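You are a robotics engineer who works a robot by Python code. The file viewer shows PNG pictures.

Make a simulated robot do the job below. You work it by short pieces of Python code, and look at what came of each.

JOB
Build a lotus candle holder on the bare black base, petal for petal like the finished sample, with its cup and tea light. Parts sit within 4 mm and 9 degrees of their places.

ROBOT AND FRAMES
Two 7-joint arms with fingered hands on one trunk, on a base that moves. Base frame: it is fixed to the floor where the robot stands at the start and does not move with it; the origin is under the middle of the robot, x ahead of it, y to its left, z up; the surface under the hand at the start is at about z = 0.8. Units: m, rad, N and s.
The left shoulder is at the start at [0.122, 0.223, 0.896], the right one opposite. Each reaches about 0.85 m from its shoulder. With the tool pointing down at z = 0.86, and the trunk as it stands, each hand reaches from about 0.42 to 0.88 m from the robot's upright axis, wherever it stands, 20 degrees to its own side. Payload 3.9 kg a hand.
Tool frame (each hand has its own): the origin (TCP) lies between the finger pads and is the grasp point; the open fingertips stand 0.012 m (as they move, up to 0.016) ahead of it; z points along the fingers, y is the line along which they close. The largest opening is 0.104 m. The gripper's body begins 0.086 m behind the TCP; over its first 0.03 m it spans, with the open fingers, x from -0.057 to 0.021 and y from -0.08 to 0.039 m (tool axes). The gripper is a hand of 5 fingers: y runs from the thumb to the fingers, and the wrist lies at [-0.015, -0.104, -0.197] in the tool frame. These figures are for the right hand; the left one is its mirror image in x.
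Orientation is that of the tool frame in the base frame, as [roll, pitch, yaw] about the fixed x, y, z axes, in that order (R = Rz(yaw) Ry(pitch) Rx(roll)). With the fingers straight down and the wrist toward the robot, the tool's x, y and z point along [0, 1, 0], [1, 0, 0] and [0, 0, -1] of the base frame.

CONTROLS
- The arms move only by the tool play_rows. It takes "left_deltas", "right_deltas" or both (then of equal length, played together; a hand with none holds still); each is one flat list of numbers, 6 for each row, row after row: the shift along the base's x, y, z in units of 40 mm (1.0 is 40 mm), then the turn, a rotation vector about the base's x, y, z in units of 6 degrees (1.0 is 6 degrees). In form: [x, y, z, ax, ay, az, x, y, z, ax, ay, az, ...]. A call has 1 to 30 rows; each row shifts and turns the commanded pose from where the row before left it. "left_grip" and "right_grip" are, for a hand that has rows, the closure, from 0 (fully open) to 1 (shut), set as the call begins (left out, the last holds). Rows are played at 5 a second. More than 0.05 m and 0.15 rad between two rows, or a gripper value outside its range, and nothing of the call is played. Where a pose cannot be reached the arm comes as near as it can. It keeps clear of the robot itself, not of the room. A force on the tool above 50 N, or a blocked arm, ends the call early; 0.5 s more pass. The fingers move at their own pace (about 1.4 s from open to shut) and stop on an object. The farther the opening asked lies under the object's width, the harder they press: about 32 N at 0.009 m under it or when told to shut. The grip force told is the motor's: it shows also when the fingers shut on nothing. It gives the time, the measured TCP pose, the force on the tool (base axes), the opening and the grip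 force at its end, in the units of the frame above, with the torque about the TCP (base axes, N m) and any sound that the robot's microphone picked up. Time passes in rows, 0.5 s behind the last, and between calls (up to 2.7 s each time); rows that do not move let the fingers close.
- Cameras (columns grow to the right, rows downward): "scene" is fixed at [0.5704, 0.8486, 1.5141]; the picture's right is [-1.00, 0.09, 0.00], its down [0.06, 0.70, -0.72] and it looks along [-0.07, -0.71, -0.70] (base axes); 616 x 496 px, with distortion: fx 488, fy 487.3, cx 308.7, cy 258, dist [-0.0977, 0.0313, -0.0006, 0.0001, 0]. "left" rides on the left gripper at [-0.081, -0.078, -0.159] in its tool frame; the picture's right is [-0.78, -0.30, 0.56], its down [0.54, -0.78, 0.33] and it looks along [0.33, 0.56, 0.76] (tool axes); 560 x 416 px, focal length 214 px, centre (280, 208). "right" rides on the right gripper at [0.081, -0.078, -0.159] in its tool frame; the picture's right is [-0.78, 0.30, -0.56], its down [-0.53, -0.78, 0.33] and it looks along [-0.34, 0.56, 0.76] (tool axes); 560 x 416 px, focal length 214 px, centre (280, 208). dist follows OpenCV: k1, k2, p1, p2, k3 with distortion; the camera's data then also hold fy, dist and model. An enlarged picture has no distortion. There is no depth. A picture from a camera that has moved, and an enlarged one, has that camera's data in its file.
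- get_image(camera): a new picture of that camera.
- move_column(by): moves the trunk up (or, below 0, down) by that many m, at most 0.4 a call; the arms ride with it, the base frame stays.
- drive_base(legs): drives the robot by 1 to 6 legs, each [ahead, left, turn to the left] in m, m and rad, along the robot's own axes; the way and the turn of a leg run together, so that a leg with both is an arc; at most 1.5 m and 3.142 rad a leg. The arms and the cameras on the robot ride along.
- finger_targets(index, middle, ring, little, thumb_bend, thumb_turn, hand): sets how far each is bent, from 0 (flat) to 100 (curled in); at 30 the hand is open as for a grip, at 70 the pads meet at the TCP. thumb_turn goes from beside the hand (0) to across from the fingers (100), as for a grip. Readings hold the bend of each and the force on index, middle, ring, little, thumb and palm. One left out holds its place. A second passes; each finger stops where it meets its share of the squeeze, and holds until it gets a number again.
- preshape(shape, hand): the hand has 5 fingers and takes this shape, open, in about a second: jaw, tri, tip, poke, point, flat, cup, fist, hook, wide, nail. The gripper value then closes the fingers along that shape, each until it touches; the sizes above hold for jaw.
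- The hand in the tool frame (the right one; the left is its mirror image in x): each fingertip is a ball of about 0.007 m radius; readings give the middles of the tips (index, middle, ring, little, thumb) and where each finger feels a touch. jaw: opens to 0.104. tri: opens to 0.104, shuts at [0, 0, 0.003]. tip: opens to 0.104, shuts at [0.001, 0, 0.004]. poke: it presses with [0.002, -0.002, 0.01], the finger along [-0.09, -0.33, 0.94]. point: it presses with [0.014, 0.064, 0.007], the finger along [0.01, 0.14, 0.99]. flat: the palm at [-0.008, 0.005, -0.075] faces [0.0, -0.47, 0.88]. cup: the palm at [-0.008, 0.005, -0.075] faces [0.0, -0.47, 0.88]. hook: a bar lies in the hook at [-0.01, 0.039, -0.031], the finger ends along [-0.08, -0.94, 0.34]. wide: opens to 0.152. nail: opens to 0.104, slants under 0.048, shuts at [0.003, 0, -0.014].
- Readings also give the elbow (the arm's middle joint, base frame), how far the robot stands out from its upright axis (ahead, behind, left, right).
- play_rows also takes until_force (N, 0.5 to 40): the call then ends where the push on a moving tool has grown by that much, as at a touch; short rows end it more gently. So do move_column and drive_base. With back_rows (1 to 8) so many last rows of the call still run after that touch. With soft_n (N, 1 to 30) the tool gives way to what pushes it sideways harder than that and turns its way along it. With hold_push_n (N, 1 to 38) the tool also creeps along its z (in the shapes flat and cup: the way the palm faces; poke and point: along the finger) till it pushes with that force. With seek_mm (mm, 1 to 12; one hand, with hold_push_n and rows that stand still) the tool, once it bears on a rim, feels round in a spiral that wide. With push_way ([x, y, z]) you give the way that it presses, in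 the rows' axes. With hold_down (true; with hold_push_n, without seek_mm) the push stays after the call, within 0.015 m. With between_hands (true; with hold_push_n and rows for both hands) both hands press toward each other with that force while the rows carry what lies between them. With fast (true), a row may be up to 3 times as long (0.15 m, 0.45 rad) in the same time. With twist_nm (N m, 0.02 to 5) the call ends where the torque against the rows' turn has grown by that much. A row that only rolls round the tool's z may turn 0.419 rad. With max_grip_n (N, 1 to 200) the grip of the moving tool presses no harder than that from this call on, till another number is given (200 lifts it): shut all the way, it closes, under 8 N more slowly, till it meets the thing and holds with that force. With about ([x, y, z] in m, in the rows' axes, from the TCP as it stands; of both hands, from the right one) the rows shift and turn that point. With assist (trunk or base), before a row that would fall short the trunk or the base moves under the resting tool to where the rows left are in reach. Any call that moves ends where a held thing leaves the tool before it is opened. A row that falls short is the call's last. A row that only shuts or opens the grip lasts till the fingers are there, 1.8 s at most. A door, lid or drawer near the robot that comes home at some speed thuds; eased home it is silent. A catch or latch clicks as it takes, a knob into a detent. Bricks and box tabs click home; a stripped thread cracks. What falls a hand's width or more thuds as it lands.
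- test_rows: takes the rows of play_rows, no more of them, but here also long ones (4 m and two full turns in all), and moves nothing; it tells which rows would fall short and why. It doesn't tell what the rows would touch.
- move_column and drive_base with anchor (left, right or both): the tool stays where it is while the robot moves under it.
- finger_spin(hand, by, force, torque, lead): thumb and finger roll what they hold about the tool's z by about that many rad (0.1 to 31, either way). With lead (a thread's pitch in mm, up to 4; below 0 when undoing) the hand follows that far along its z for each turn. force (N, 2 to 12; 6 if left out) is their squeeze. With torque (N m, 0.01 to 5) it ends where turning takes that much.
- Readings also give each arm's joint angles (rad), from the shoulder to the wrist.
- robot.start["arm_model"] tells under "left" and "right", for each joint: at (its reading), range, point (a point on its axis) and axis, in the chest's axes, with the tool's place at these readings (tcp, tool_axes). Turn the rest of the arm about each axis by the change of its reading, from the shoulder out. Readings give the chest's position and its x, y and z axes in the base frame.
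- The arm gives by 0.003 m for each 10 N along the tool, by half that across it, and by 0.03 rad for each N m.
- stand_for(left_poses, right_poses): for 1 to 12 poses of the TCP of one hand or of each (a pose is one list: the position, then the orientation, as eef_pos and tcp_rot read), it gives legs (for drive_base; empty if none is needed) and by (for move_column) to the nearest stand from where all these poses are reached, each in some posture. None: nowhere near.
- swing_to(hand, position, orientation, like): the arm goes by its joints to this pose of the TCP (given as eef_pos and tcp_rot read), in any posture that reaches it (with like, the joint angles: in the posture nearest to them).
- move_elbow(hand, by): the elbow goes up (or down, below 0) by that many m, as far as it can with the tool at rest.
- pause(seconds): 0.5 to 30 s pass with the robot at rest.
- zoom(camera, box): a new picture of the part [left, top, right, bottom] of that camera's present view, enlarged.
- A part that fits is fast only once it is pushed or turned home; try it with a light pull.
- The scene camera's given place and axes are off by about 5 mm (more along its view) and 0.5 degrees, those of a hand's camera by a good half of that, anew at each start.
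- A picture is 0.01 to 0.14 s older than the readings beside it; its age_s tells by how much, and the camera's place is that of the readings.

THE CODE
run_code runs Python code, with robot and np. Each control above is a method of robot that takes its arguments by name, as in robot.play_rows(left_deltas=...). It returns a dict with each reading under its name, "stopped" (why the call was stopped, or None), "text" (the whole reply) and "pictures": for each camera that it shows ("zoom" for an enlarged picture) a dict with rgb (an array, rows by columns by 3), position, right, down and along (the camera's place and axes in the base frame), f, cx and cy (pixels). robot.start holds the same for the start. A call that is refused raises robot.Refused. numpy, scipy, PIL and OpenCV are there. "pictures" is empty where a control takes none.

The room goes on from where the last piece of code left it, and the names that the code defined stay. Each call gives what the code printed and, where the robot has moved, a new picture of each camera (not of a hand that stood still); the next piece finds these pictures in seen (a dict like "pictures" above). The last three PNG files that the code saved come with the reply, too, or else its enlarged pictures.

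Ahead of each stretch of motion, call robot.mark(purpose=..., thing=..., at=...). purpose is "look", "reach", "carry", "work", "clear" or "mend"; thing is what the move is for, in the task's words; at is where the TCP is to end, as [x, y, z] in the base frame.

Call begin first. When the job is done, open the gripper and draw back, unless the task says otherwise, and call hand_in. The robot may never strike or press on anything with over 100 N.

Request:
begin()

```text
The code runs in /workdir/runs/start0.
time_s: 0.0
left_eef_pos: [0.438, 0.3329, 1.039]
left_tcp_rot: [-3.14, 0.002, 1.572]
left_force: [0.3, 0.7, -0.8]
left_moment: [-0.03, 0.01, -0.02]
left_width: 0.1037
left_grasp_force: 0.1
left_shape: jaw
left_bend: [30.0, 30.0, 30.0, 30.0, 30.0, 97.0]
left_finger forces: [0.1, 0.1, 0.0, 0.0, 0.0, 0.1]
left_fingertips: [[-0.0064, 0.058, 0.0024], [0.0113, 0.0587, 0.0044], [0.0282, 0.0611, 0.0001], [0.043, 0.0573, -0.0194], [0.0, -0.0587, 0.0017]]
left_joint angles: [2.674, 1.133, -1.15, 1.819, 1.714, -2.012, 0.724]
left_elbow: [0.2379, 0.5097, 1.0017]
right_eef_pos: [0.4343, -0.0494, 1.0432]
right_tcp_rot: [-3.14, 0.0, 1.571]
right_force: [0.7, 0.0, -0.5]
right_moment: [0.03, 0.01, -0.04]
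right_width: 0.1035
right_grasp_force: 0.1
right_shape: jaw
right_bend: [30.0, 30.0, 30.0, 30.0, 30.0, 97.0]
right_finger forces: [0.1, 0.0, 0.0, 0.1, 0.0, 0.0]
right_fingertips: [[0.0061, 0.0584, 0.0031], [-0.011, 0.059, 0.0044], [-0.0278, 0.0596, 0.0004], [-0.0428, 0.0573, -0.019], [0.0, -0.059, 0.0019]]
right_joint angles: [2.669, 0.389, -1.127, 1.763, -1.435, 2.012, -1.728]
right_elbow: [0.3556, -0.3315, 1.0991]
trunk travel left (down, up): [-0.05, 0.341]
robot x, y, heading: [0.0019, 0.0036, -0.001]
stands out: [0.514, 0.457, 0.587, 0.4]
chest position: [0.0876, 0.0016, 0.9102]
chest axes: [[0.9162, -0.0005, -0.4008], [0.0, 1.0, -0.0013], [0.4008, 0.0012, 0.9162]]
at 0 s; pictures: scene, right, left
```

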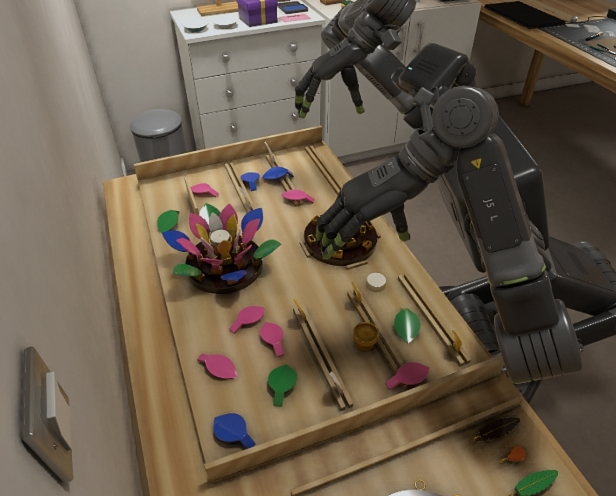

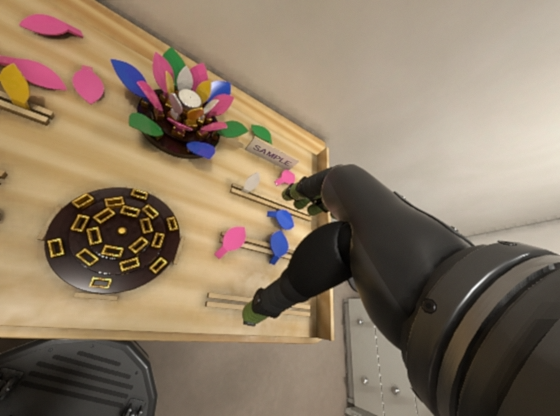

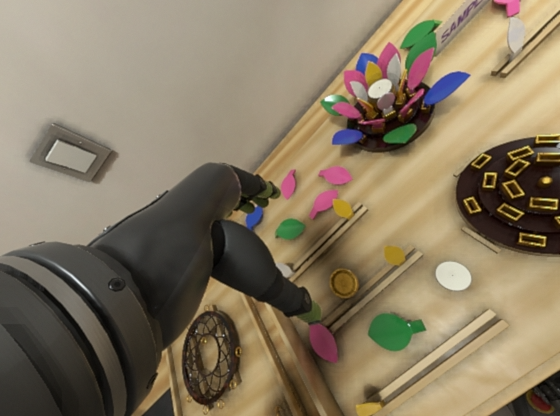

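```python
import numpy as np, cv2, os
from PIL import Image
print(robot.start.keys())
print(robot.start['pictures'].keys())
for k,p in robot.start['pictures'].items():
    print(k,{a:(b if a!='rgb' else b.shape) for a,b in p.items()})
print(robot.start['arm_model'])
z=robot.zoom(camera='scene',box=[150,180,300,305])
print(z['text'])
print({a:(b if a!='rgb' else b.shape) for a,b in z['pictures']['zoom'].items()})
```

```text
dict_keys(['stopped', 'text', 'time_s', 'left_eef_pos', 'left_tcp_rot', 'left_force', 'left_moment', 'left_width', 'left_grasp_force', 'left_shape', 'left_bend', 'left_finger forces', 'left_fingertips', 'left_joint angles', 'left_elbow', 'right_eef_pos', 'right_tcp_rot', 'right_force', 'right_moment', 'right_width', 'right_grasp_force', 'right_shape', 'right_bend', 'right_finger forces', 'right_fingertips', 'right_joint angles', 'right_elbow', 'trunk travel left (down, up)', 'robot x, y, heading', 'stands out', 'chest position', 'chest axes', 'pictures', 'arm_model'])
dict_keys(['scene', 'right', 'left'])
scene {'position': array([0.5704, 0.8486, 1.5141]), 'right': array([-0.9957,  0.0926,  0.    ]), 'down': array([ 0.0647,  0.6956, -0.7155]), 'along': array([-0.0663, -0.7125, -0.6986]), 'f': 488.0, 'cx': 308.7, 'cy': 258.0, 'fy': 487.3, 'dist': array([-0.0977,  0.0313, -0.0006,  0.0001,  0.    ]), 'model': 'radial', 'age_s': 0.107, 'rgb': (496, 616, 3)}
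right {'position': array([0.3574, 0.0331, 1.2028]), 'right': array([ 0.296 , -0.7764,  0.5563]), 'down': array([-0.777 , -0.5345, -0.3326]), 'along': array([ 0.5556, -0.3337, -0.7616]), 'f': 214.0, 'cx': 280.0, 'cy': 208.0, 'age_s': 0.104, 'rgb': (416, 560, 3)}
left {'position': array([0.3589, 0.2531, 1.1984]), 'right': array([-0.2957, -0.7777, -0.5548]), 'down': array([-0.7784,  0.5328, -0.332 ]), 'along': array([ 0.5538,  0.3336, -0.7629]), 'f': 214.0, 'cx': 280.0, 'cy': 208.0, 'age_s': 0.102, 'rgb': (416, 560, 3)}
{'left': {'at': [2.67332, 1.13237, -1.15, 1.81933, 1.71356, -2.01324, 0.72431], 'range': [[-1.15192, 2.96706], [-0.40143, 2.56563], [-2.56563, 2.56563], [0.03491, 2.51327], [-2.86234, 2.86234], [-2.00713, 2.00713], [-3.00197, 3.00197]], 'point': [[0.0373, 0.1524, 0.0001], [0.0372, 0.2219, 0.0002], [0.0559, 0.3108, 0.0375], [0.0996, 0.5106, 0.1432], [0.0994, 0.4682, 0.2325], [0.091, 0.345, 0.3969], [0.1389, 0.3451, 0.37]], 'axis': [[0.0005, -1.0, -0.0012], [-0.8936, -0.001, 0.4489], [-0.1901, -0.9051, -0.3804], [0.9818, -0.1728, -0.0794], [0.0409, 0.5992, -0.7995], [-0.3236, -0.7492, -0.578], [-0.8718, -0.0014, 0.4898]], 'slides': [False, False, False, False, False, False, False], 'tcp': [0.2659, 0.3303, 0.2582], 'tool_axes': [[-0.0014, 1.0, 0.0004], [0.9159, 0.0011, 0.4015], [0.4015, 0.001, -0.9159]]}, 'right': {'at': [2.66896, 0.38903, -1.12783, 1.76261, -1.43484, 2.01184, -1.72805], 'range': [[-1.15192, 2.96706], [-0.40143, 2.56563], [-2.56563, 2.56563], [0.03491, 2.51327], [-2.86234, 2.86234], [-2.00713, 2.00713], [-3.00197, 3.00197]], 'point': [[0.0374, -0.1547, -0.0003], [0.0375, -0.2242, -0.0004], [0.0787, -0.2616, 0.0807], [0.1702, -0.3321, 0.2797], [0.1483, -0.25, 0.3302], [0.086, -0.0665, 0.3989], [0.1339, -0.0664, 0.372]], 'axis': [[0.0005, -1.0, -0.0012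], [0.8916, 0.001, -0.4528], [0.4192, -0.3801, 0.8245], [-0.879, -0.3973, 0.2637], [-0.3031, 0.8924, 0.3343], [-0.4838, 0.1581, -0.8608], [0.8718, 0.0012, -0.4898]], 'slides': [False, False, False, False, False, False, False], 'tcp': [0.2608, -0.0512, 0.2602], 'tool_axes': [[-0.0002, 1.0, 0.0019], [0.9159, -0.0006, 0.4015], [0.4015, 0.0019, -0.9159]]}}
3.95 times; it has an f, cx and cy of its own
{'position': array([0.5704, 0.8486, 1.5141]), 'right': array([-0.9957,  0.0926,  0.    ]), 'down': array([ 0.0647,  0.6956, -0.7155]), 'along': array([-0.0663, -0.7125, -0.6986]), 'f': 1928.0, 'cx': 642.5, 'cy': 312.3, 'age_s': 0.107, 'rgb': (500, 616, 3)}
at 0 s; pictures: 002_zoom.png
```

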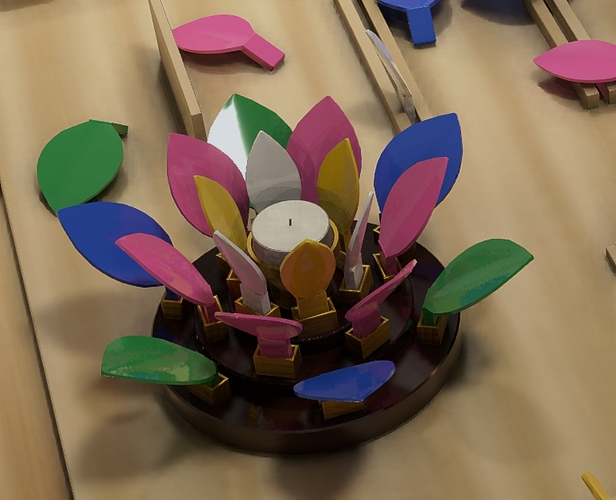

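```python
Z={}
def zoom(cam,box,name=None):
    z=robot.zoom(camera=cam,box=box)['pictures']['zoom']
    if name: Z[name]=z
    return z
zoom('scene',[285,190,405,290],'s_base')
zoom('scene',[170,130,350,220],'s_right')
zoom('scene',[320,260,490,400],'s_left')
```

```text
at 0 s; pictures: 003_zoom.png, 004_zoom.png, 005_zoom.png
```

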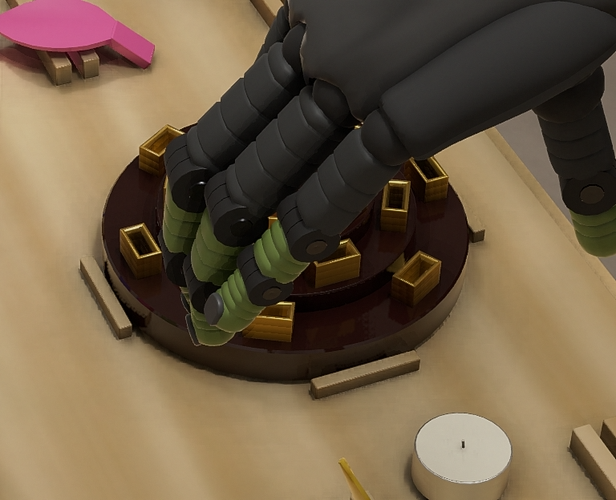

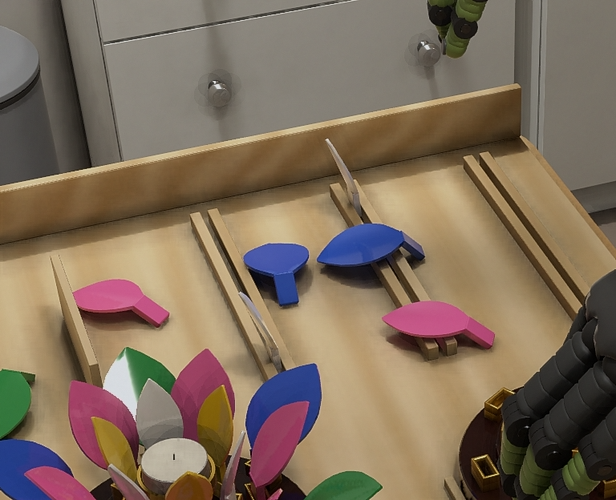

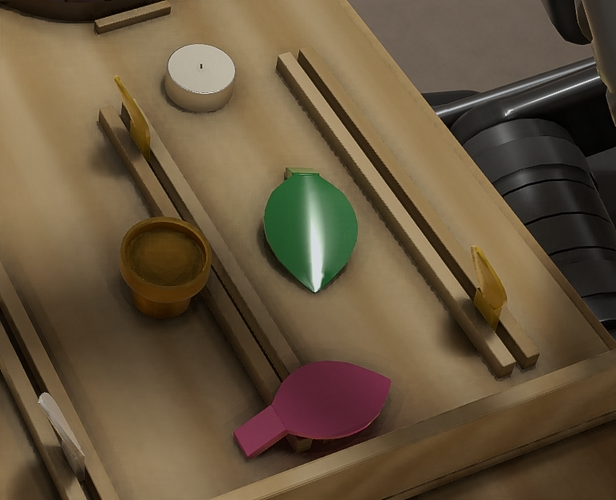

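```python
zoom('right',[100,35,260,170],'r_sample')
zoom('right',[35,175,195,310],'r_base')
zoom('left',[310,10,480,160],'l_sample')
```

```text
at 0 s; pictures: 006_zoom.png, 007_zoom.png, 008_zoom.png
```

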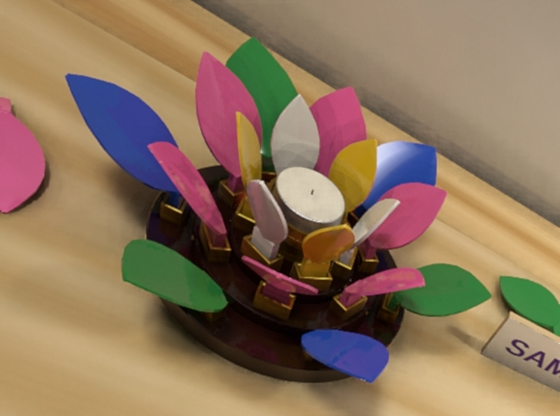

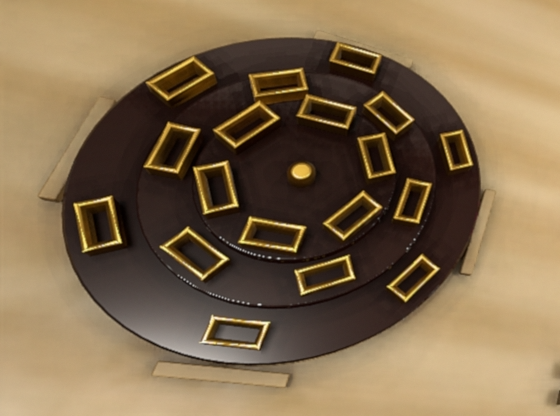

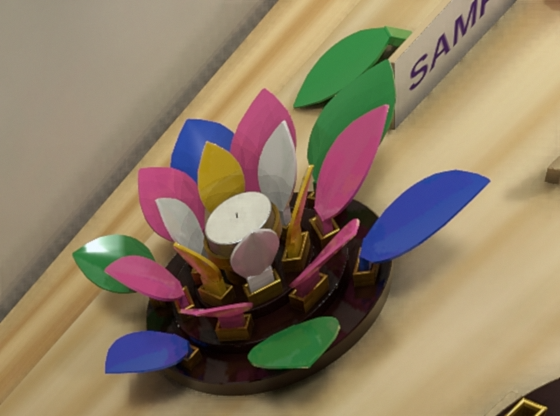

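```python
zoom('scene',[185,290,365,460],'s_far_left')
zoom('right',[195,110,345,320],'r_right')
zoom('left',[230,150,510,416],'l_left')
```

```text
at 0 s; pictures: 009_zoom.png, 010_zoom.png, 011_zoom.png
```

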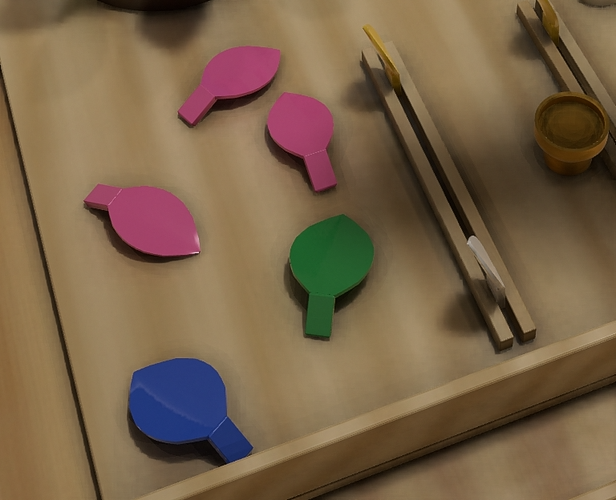

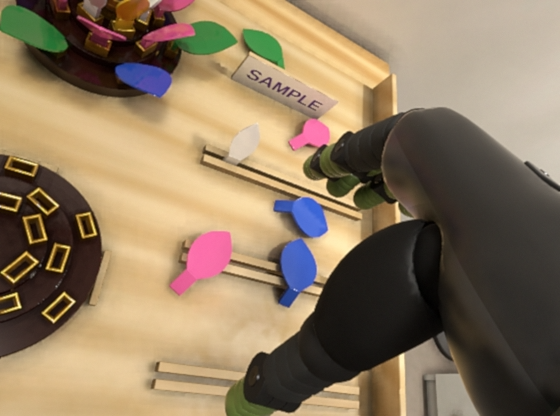

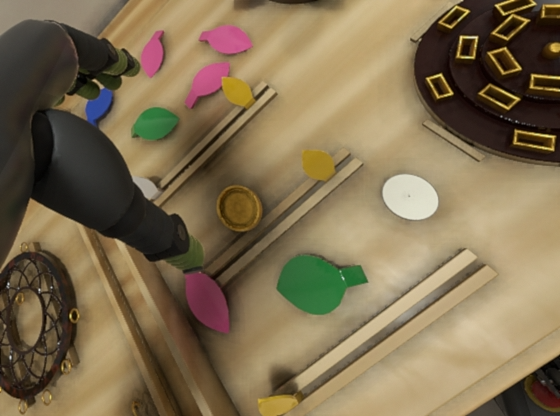

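```python
from scipy.spatial.transform import Rotation as Rot
from scipy.optimize import least_squares
np.set_printoptions(precision=4,suppress=True,linewidth=160)
def camR(c): 
    M=np.array([c['right'],c['down'],c['along']],float)
    u,s,vt=np.linalg.svd(M); return u@vt
def proj(c,P):
    P=np.atleast_2d(np.asarray(P,float)); q=(P-c['position'])@camR(c).T
    x=q[:,0]/q[:,2]; y=q[:,1]/q[:,2]
    if 'dist' in c and c['dist'] is not None:
        k1,k2,p1,p2,k3=c['dist']; r2=x*x+y*y; d=1+k1*r2+k2*r2*r2+k3*r2**3
        x,y=x*d+2*p1*x*y+p2*(r2+2*x*x), y*d+p1*(r2+2*y*y)+2*p2*x*y
    return np.stack([c['f']*x+c['cx'],c.get('fy',c['f'])*y+c['cy']],1)
def ray(c,uv):
    uv=np.atleast_2d(np.asarray(uv,float))
    if 'dist' in c and c['dist'] is not None:
        K=np.array([[c['f'],0,c['cx']],[0,c.get('fy',c['f']),c['cy']],[0,0,1.]])
        n=cv2.undistortPoints(uv.reshape(-1,1,2),K,np.array(c['dist'])).reshape(-1,2)
    else: n=(uv-[c['cx'],c['cy']])/c['f']
    d=np.c_[n,np.ones(len(n))]@camR(c)
    return d/np.linalg.norm(d,axis=1,keepdims=True)
def onz(c,uv,z):
    d=ray(c,uv); t=(z-c['position'][2])/d[:,2]
    return c['position']+d*t[:,None]
def tri(obs):
    A=np.zeros((3,3)); b=np.zeros(3)
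    for c,uv in obs:
        d=ray(c,uv)[0]; M=np.eye(3)-np.outer(d,d); A+=M; b+=M@c['position']
    p=np.linalg.solve(A,b)
    res=[np.linalg.norm(np.cross(p-c['position'],ray(c,uv)[0]))*1000 for c,uv in obs]
    return p,np.round(res,1)
def topview(c,z,x0=0.25,x1=0.9,y0=-0.35,y1=0.65,s=1500):
    W=int((y1-y0)*s);H=int((x1-x0)*s)
    yy,xx=np.meshgrid(y1-(np.arange(W)+.5)/s,x1-(np.arange(H)+.5)/s)
    P=np.c_[xx.ravel(),yy.ravel(),np.full(xx.size,z)]
    uv=proj(c,P).astype(np.float32)
    front=((P-c['position'])@c['along'])>0.02
    uv[~front]=-10
    im=cv2.remap(c['rgb'],uv[:,0].reshape(H,W),uv[:,1].reshape(H,W),cv2.INTER_CUBIC)
    return im
def grid(im,x0,x1,y0,y1,s,step=0.05):
    im=im.copy()
    for x in np.arange(np.ceil(x0/step)*step,x1,step):
        v=int((x1-x)*s); cv2.line(im,(0,v),(12,v),(255,255,255),1); cv2.putText(im,'%.2f'%x,(14,v+4),0,0.4,(255,255,255),1)
    for y in np.arange(np.ceil(y0/step)*step,y1,step):
        u=int((y1-y)*s); cv2.line(im,(u,0),(u,12),(255,255,255),1); cv2.putText(im,'%.2f'%y,(u-15,24),0,0.4,(255,255,255),1)
    for x in np.arange(np.ceil(x0/step)*step,x1,step):
        for y in np.arange(np.ceil(y0/step)*step,y1,step):
            cv2.circle(im,(int((y1-y)*s),int((x1-x)*s)),1,(255,255,255),-1)
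    return im
def save(name,im): Image.fromarray(im).save(name)
S0=robot.start['pictures']
# triangulate a few points
print('candle sample wick',tri([(robot.zoom(camera='scene',box=[150,180,300,305])['pictures']['zoom'],(290,226)),(Z['r_sample'],(312,195)),(Z['l_sample'],(237,218))]))
print('tealight',tri([(Z['s_left'],(201,69)),(Z['l_left'],(410,197))]))
print('rail end',tri([(Z['s_left'],(285,56)),(Z['l_left'],(472,255))]))
for k in S0:
    save('top_%s.png'%k,grid(topview(S0[k],0.8),0.25,0.9,-0.35,0.65,1500))
```

```text
candle sample wick (array([0.6756, 0.1335, 0.8875]), array([0.9, 1.3, 1.4]))
tealight (array([0.3789, 0.2167, 0.823 ]), array([1., 1.]))
rail end (array([0.3285, 0.2069, 0.8185]), array([1.1, 1.1]))
at 0 s; pictures: top_scene.png, top_right.png, top_left.png
```

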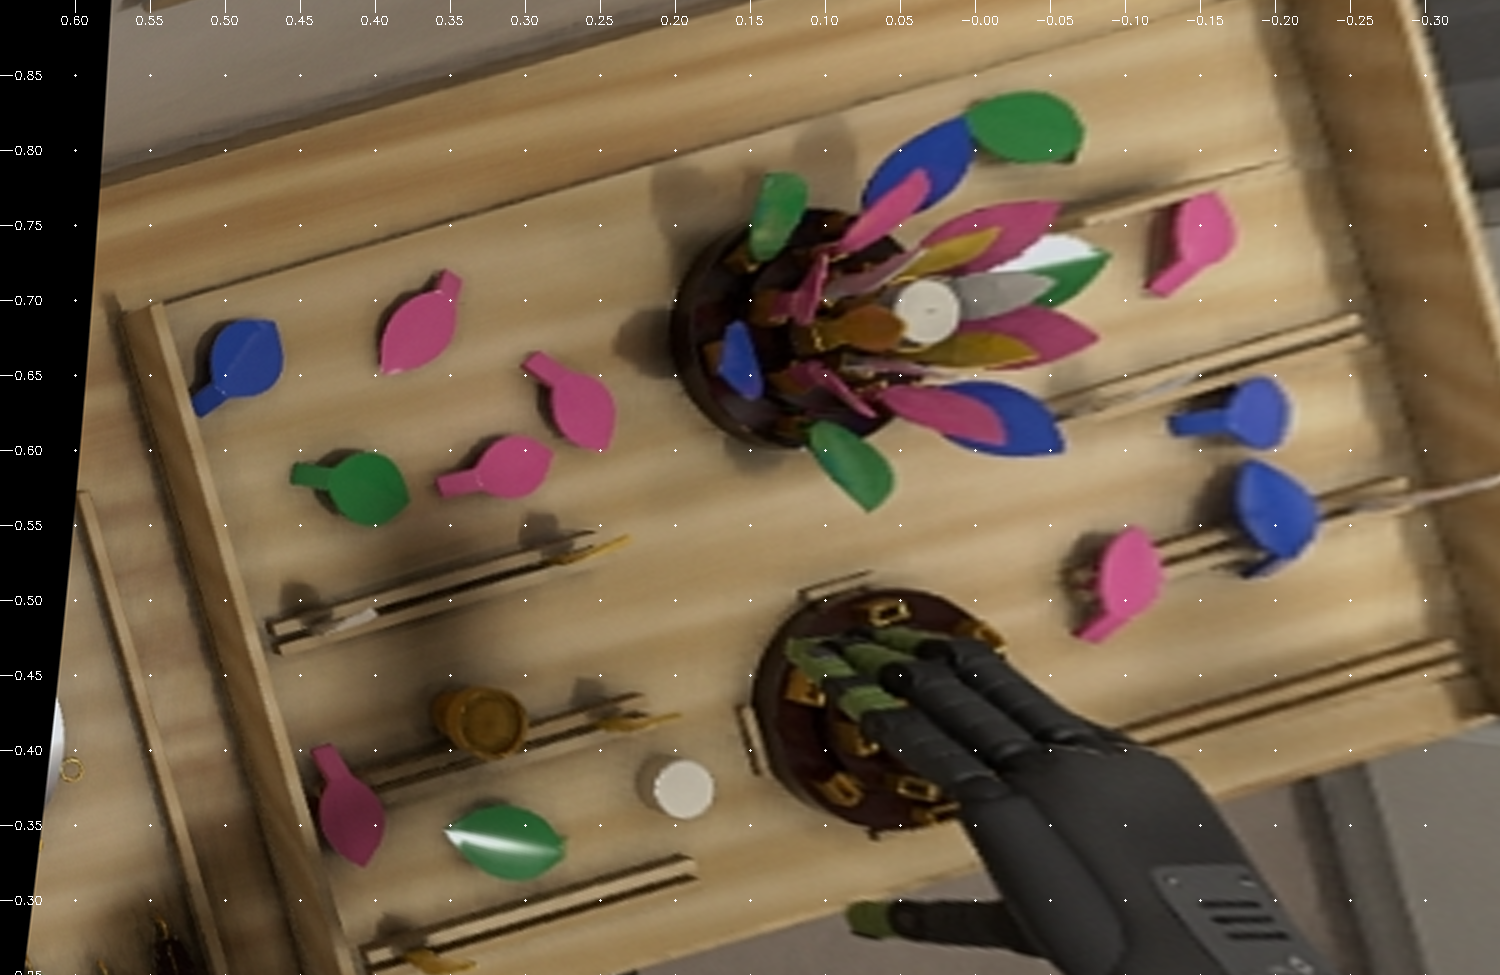

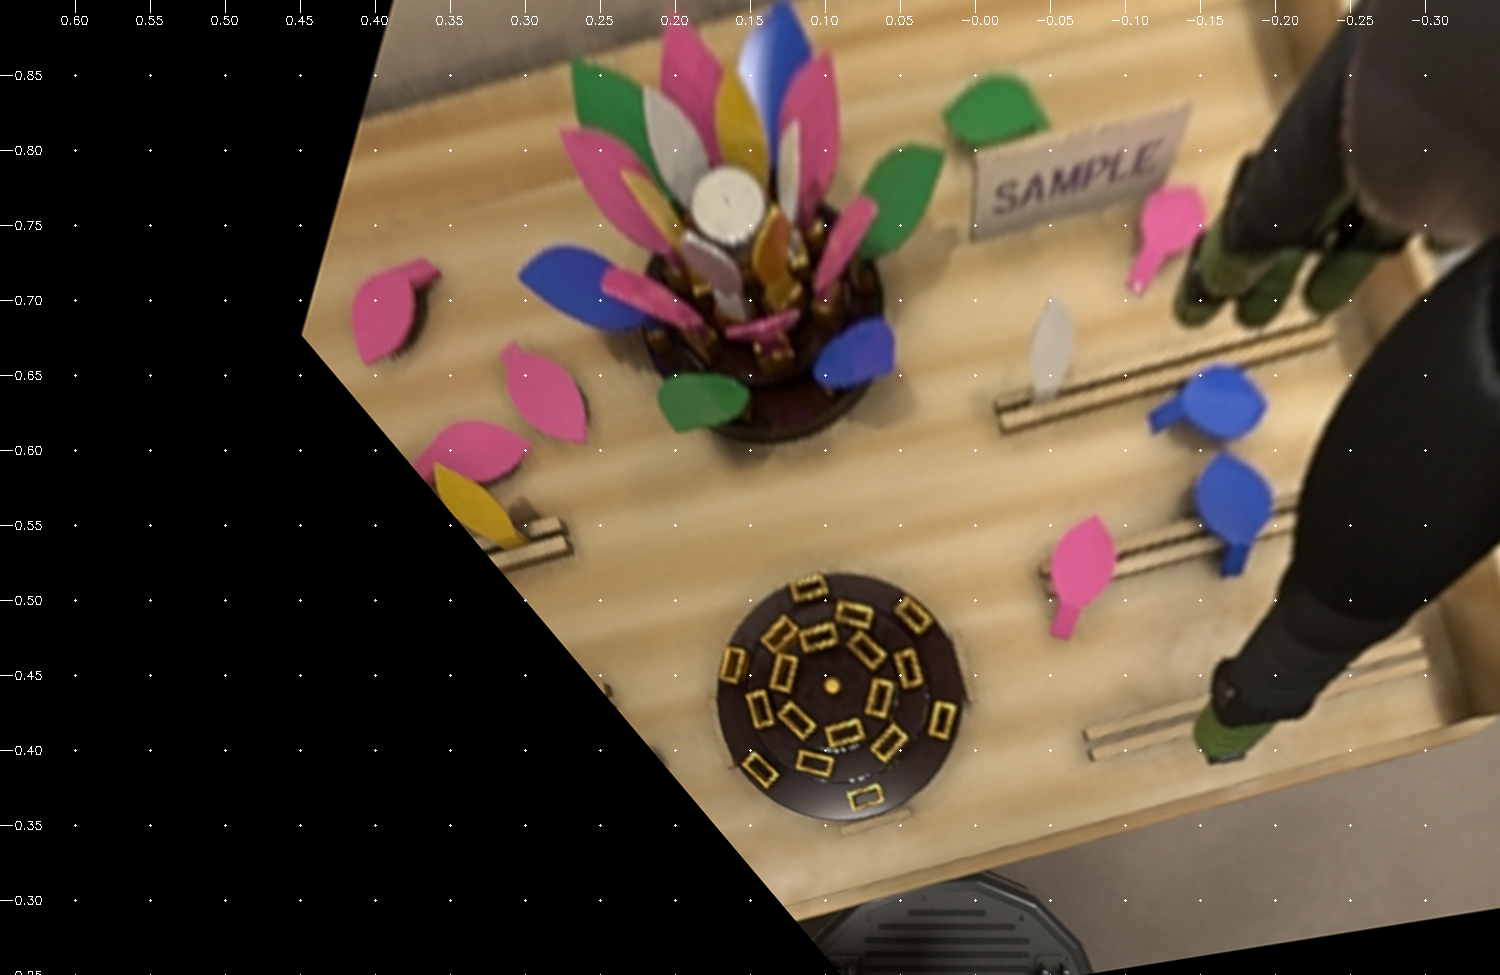

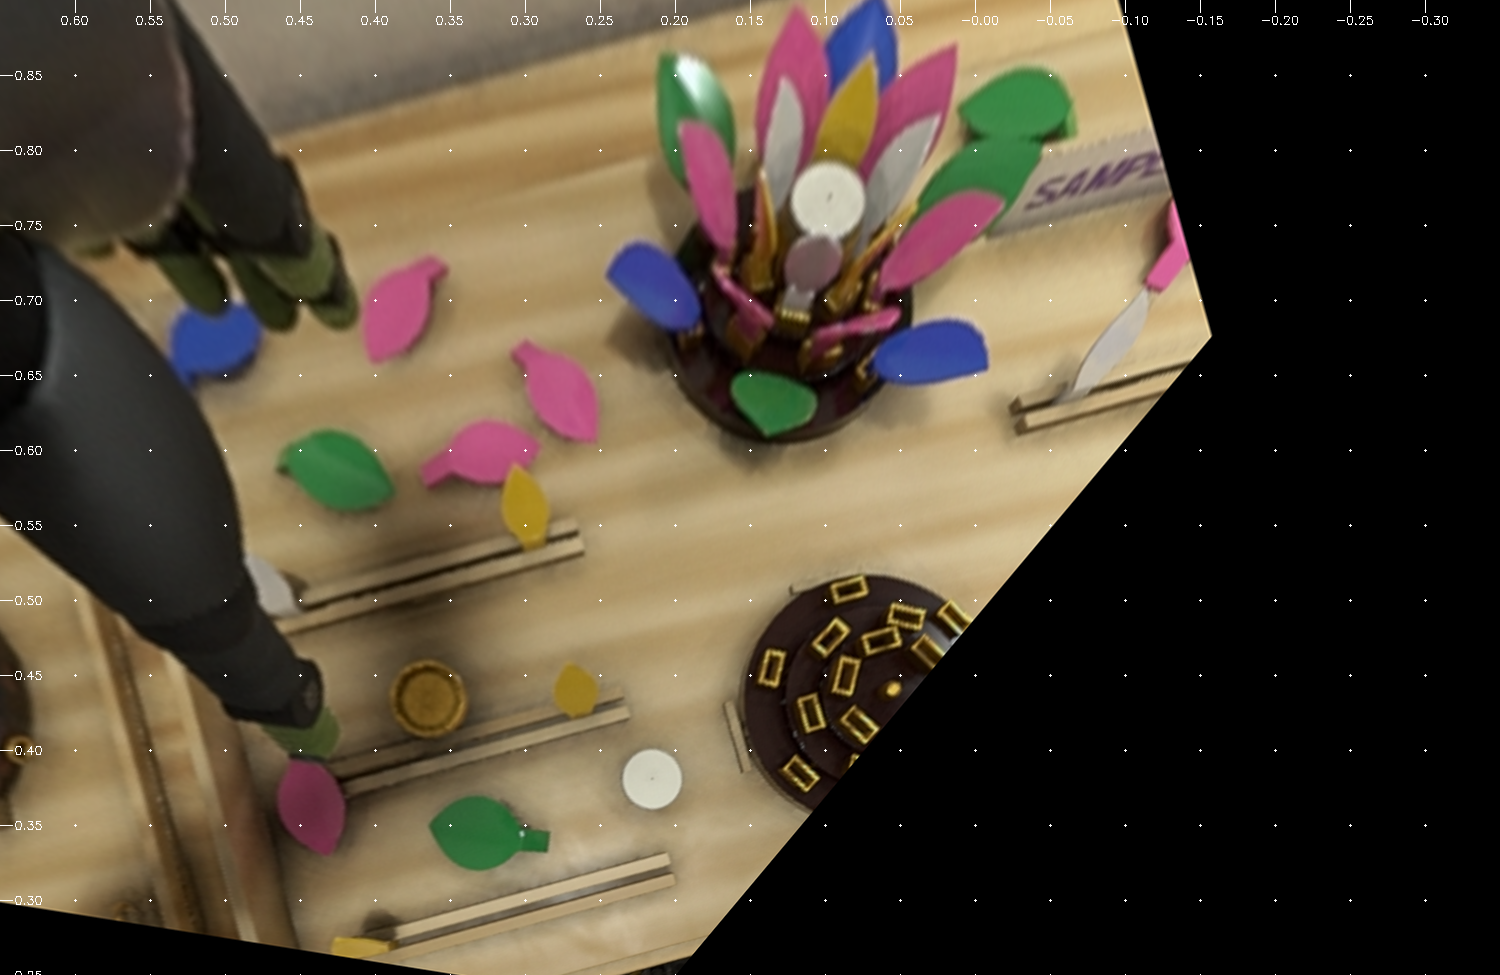

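```python
import time, pickle
def mosaic(cam,box,mag=6.0):
    W,H=(616,496) if cam=='scene' else (560,416)
    tw,th=W/mag,H/mag
    l,t,r,b=box
    nx=max(1,int(np.ceil((r-l-4)/(tw-4)))); ny=max(1,int(np.ceil((b-t-4)/(th-4))))
    tiles=[]
    for j in range(ny):
        for i in range(nx):
            x=l+(r-l-tw)*(i/(nx-1) if nx>1 else .5); y=t+(b-t-th)*(j/(ny-1) if ny>1 else .5)
            x=min(max(x,0),W-tw); y=min(max(y,0),H-th)
            tiles.append(robot.zoom(camera=cam,box=[int(round(x)),int(round(y)),int(round(x+tw)),int(round(y+th))])['pictures']['zoom'])
    f=(488 if cam=='scene' else 214)*mag
    lo=np.min([[(0-z['cx'])/z['f'],(0-z['cy'])/z['f']] for z in tiles],0)
    hi=np.max([[(z['rgb'].shape[1]-1-z['cx'])/z['f'],(z['rgb'].shape[0]-1-z['cy'])/z['f']] for z in tiles],0)
    cx,cy=-lo*f; w,h=((hi-lo)*f).astype(int)+1
    acc=np.zeros((h,w,3),np.float32); wt=np.zeros((h,w),np.float32)
    for z in tiles:
        s=f/z['f']; M=np.array([[s,0,cx-s*z['cx']],[0,s,cy-s*z['cy']]])
        hh,ww=z['rgb'].shape[:2]
        m=np.minimum.outer(np.minimum(np.arange(hh),np.arange(hh)[::-1]),np.minimum(np.arange(ww),np.arange(ww)[::-1])).astype(np.float32)
        m=np.clip(m,0.01,12)
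        mm=cv2.warpAffine(m,M,(w,h),flags=cv2.INTER_LINEAR)
        acc+=cv2.warpAffine(z['rgb'],M,(w,h),flags=cv2.INTER_CUBIC,borderMode=cv2.BORDER_REPLICATE)*mm[...,None]; wt+=mm
    out={k:tiles[0][k] for k in ('position','right','down','along')}
    out.update(f=f,cx=cx,cy=cy,rgb=np.clip(acc/np.maximum(wt,1e-6)[...,None],0,255).astype(np.uint8),name=cam)
    return out
t=time.time()
M0={}
M0['scene']=mosaic('scene',[140,125,500,470]); print(time.time()-t)
M0['right']=mosaic('right',[0,0,345,345]); print(time.time()-t)
M0['left']=mosaic('left',[220,0,560,416]); print(time.time()-t)
for k in M0: print(k,M0[k]['rgb'].shape); save('m0_%s.png'%k,M0[k]['rgb'])
pickle.dump(M0,open('M0.pkl','wb'))
print(os.getcwd(),os.cpu_count())
```

```text
23.127392530441284
42.69658875465393
68.05632519721985
scene (2135, 2235, 3)
right (2070, 2073, 3)
left (2496, 2043, 3)
/workdir/runs/start0 2
at 0 s; pictures: none, as the robot has not moved
```

View /workdir/runs/start0/m0_scene.png

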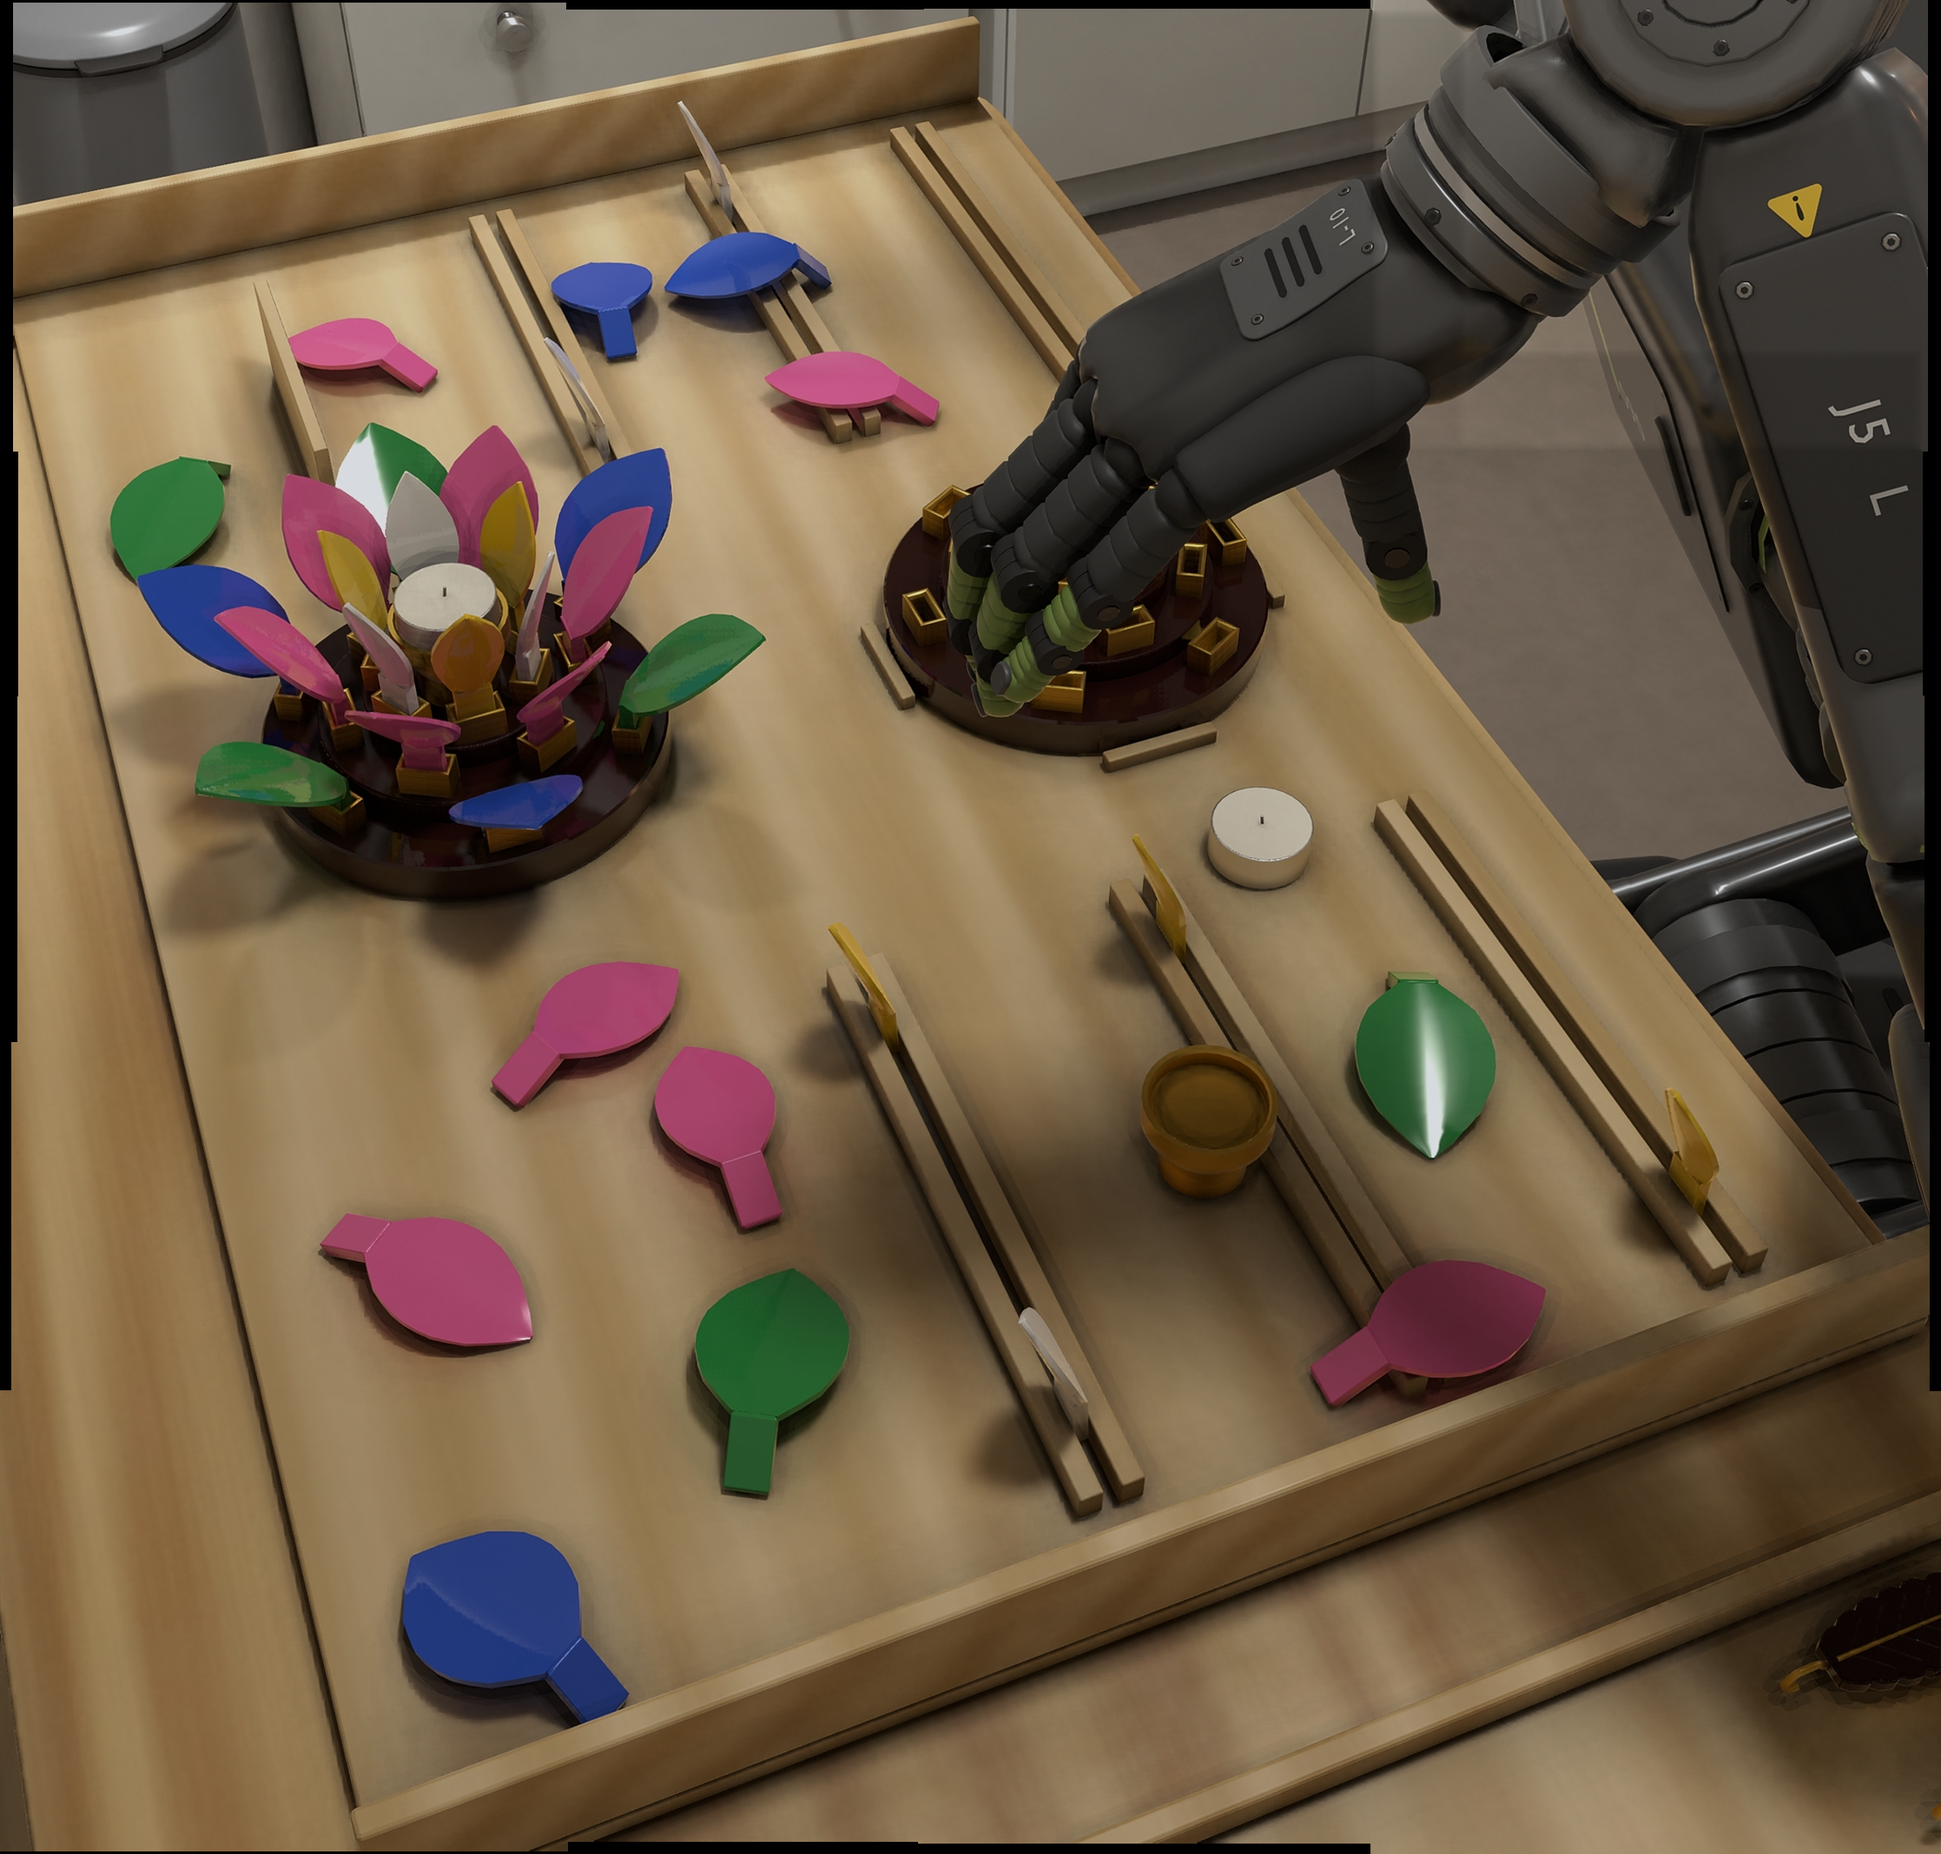

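```python
def crop(c,P,half=0.05,size=480):
    "virtual crop around 3D point P"
    P=np.asarray(P,float); uv=proj(c,P)[0]; d=(P-c['position'])@c['along']
    hp=half*c['f']/d*np.linalg.norm(P-c['position'])/d
    s=size/(2*hp); M=np.array([[s,0,size/2-s*uv[0]],[0,s,size/2-s*uv[1]]])
    o={k:c[k] for k in ('position','right','down','along')}
    o.update(f=c['f']*s,cx=s*c['cx']+M[0,2],cy=s*c['cy']+M[1,2],rgb=cv2.warpAffine(c['rgb'],M,(size,size),flags=cv2.INTER_CUBIC),name=c.get('name'))
    return o
def ticks(im,step=50,gamma=1.0):
    im=im.copy()
    if gamma!=1: im=(255*(im/255.)**gamma).astype(np.uint8)
    h,w=im.shape[:2]
    for u in range(0,w,step):
        cv2.line(im,(u,0),(u,6),(0,255,255),1); 
        if u%(2*step)==0: cv2.putText(im,str(u),(u-10,18),0,0.35,(0,255,255),1)
    for v in range(0,h,step):
        cv2.line(im,(0,v),(6,v),(0,255,255),1)
        if v%(2*step)==0: cv2.putText(im,str(v),(8,v+4),0,0.35,(0,255,255),1)
    return im
def hcat(ims): 
    h=max(i.shape[0] for i in ims)
    return np.hstack([np.pad(i,((0,h-i.shape[0]),(0,0),(0,0))) for i in ims])
def vcat(ims): 
    w=max(i.shape[1] for i in ims)
    return np.vstack([np.pad(i,((0,0),(0,w-i.shape[1]),(0,0))) for i in ims])
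rows=[]
for P in ([0.555,-0.18,0.82],[0.52,-0.08,0.82],[0.63,-0.05,0.835]):
    rows.append(hcat([ticks(crop(M0[k],P,0.05)['rgb'],gamma=0.8) for k in ('scene','right')]))
save('a.png',hcat([vcat(rows[:2]),vcat([rows[2],hcat([ticks(crop(M0[k],[0.52,0.29,0.835],0.05)['rgb'],gamma=0.8) for k in ('scene','left')])])]))
```

```text
at 0 s; pictures: a.png
```

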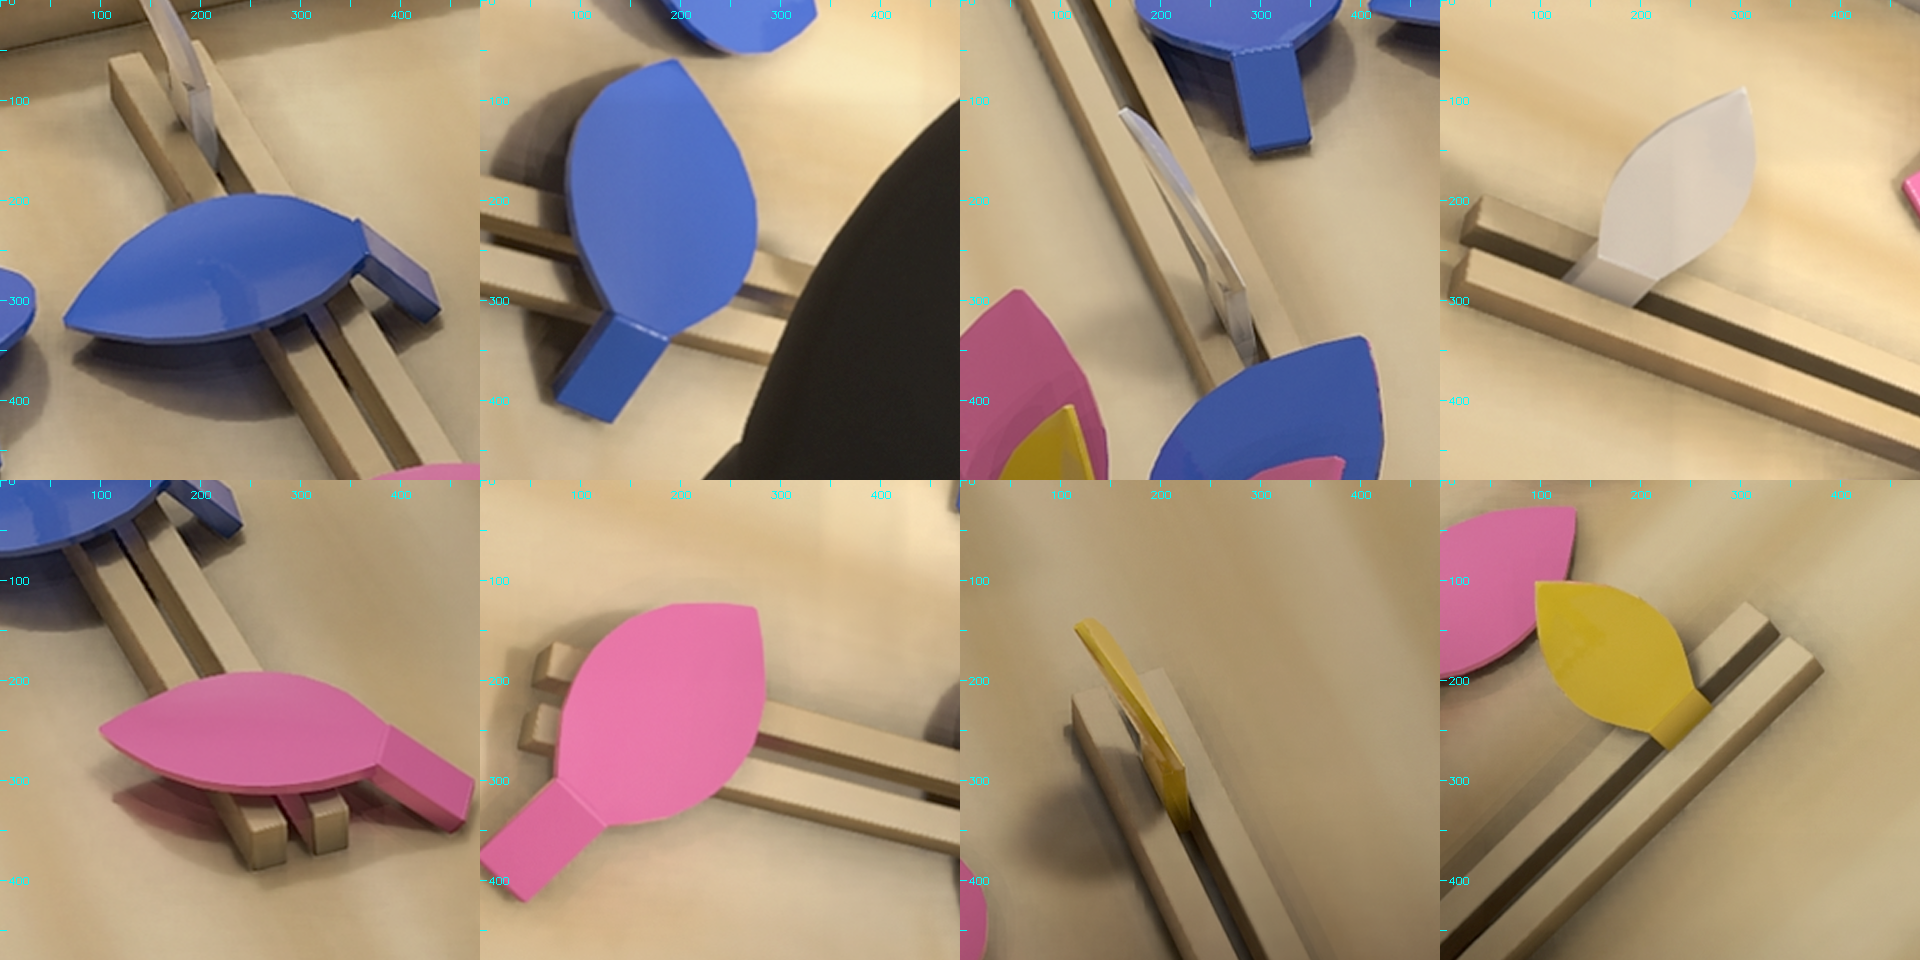

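```python
C1={k:crop(M0[k],[0.43,0.08,0.84],0.085,900) for k in ('right','left')}
save('a.png',hcat([ticks(C1[k]['rgb'],gamma=0.7) for k in C1]))
C2={k:crop(M0[k],[0.69,0.13,0.86],0.12,640) for k in ('scene','right','left')}
save('b.png',hcat([ticks(C2[k]['rgb'],gamma=0.7) for k in C2]))
```

```text
at 0 s; pictures: a.png, b.png
```

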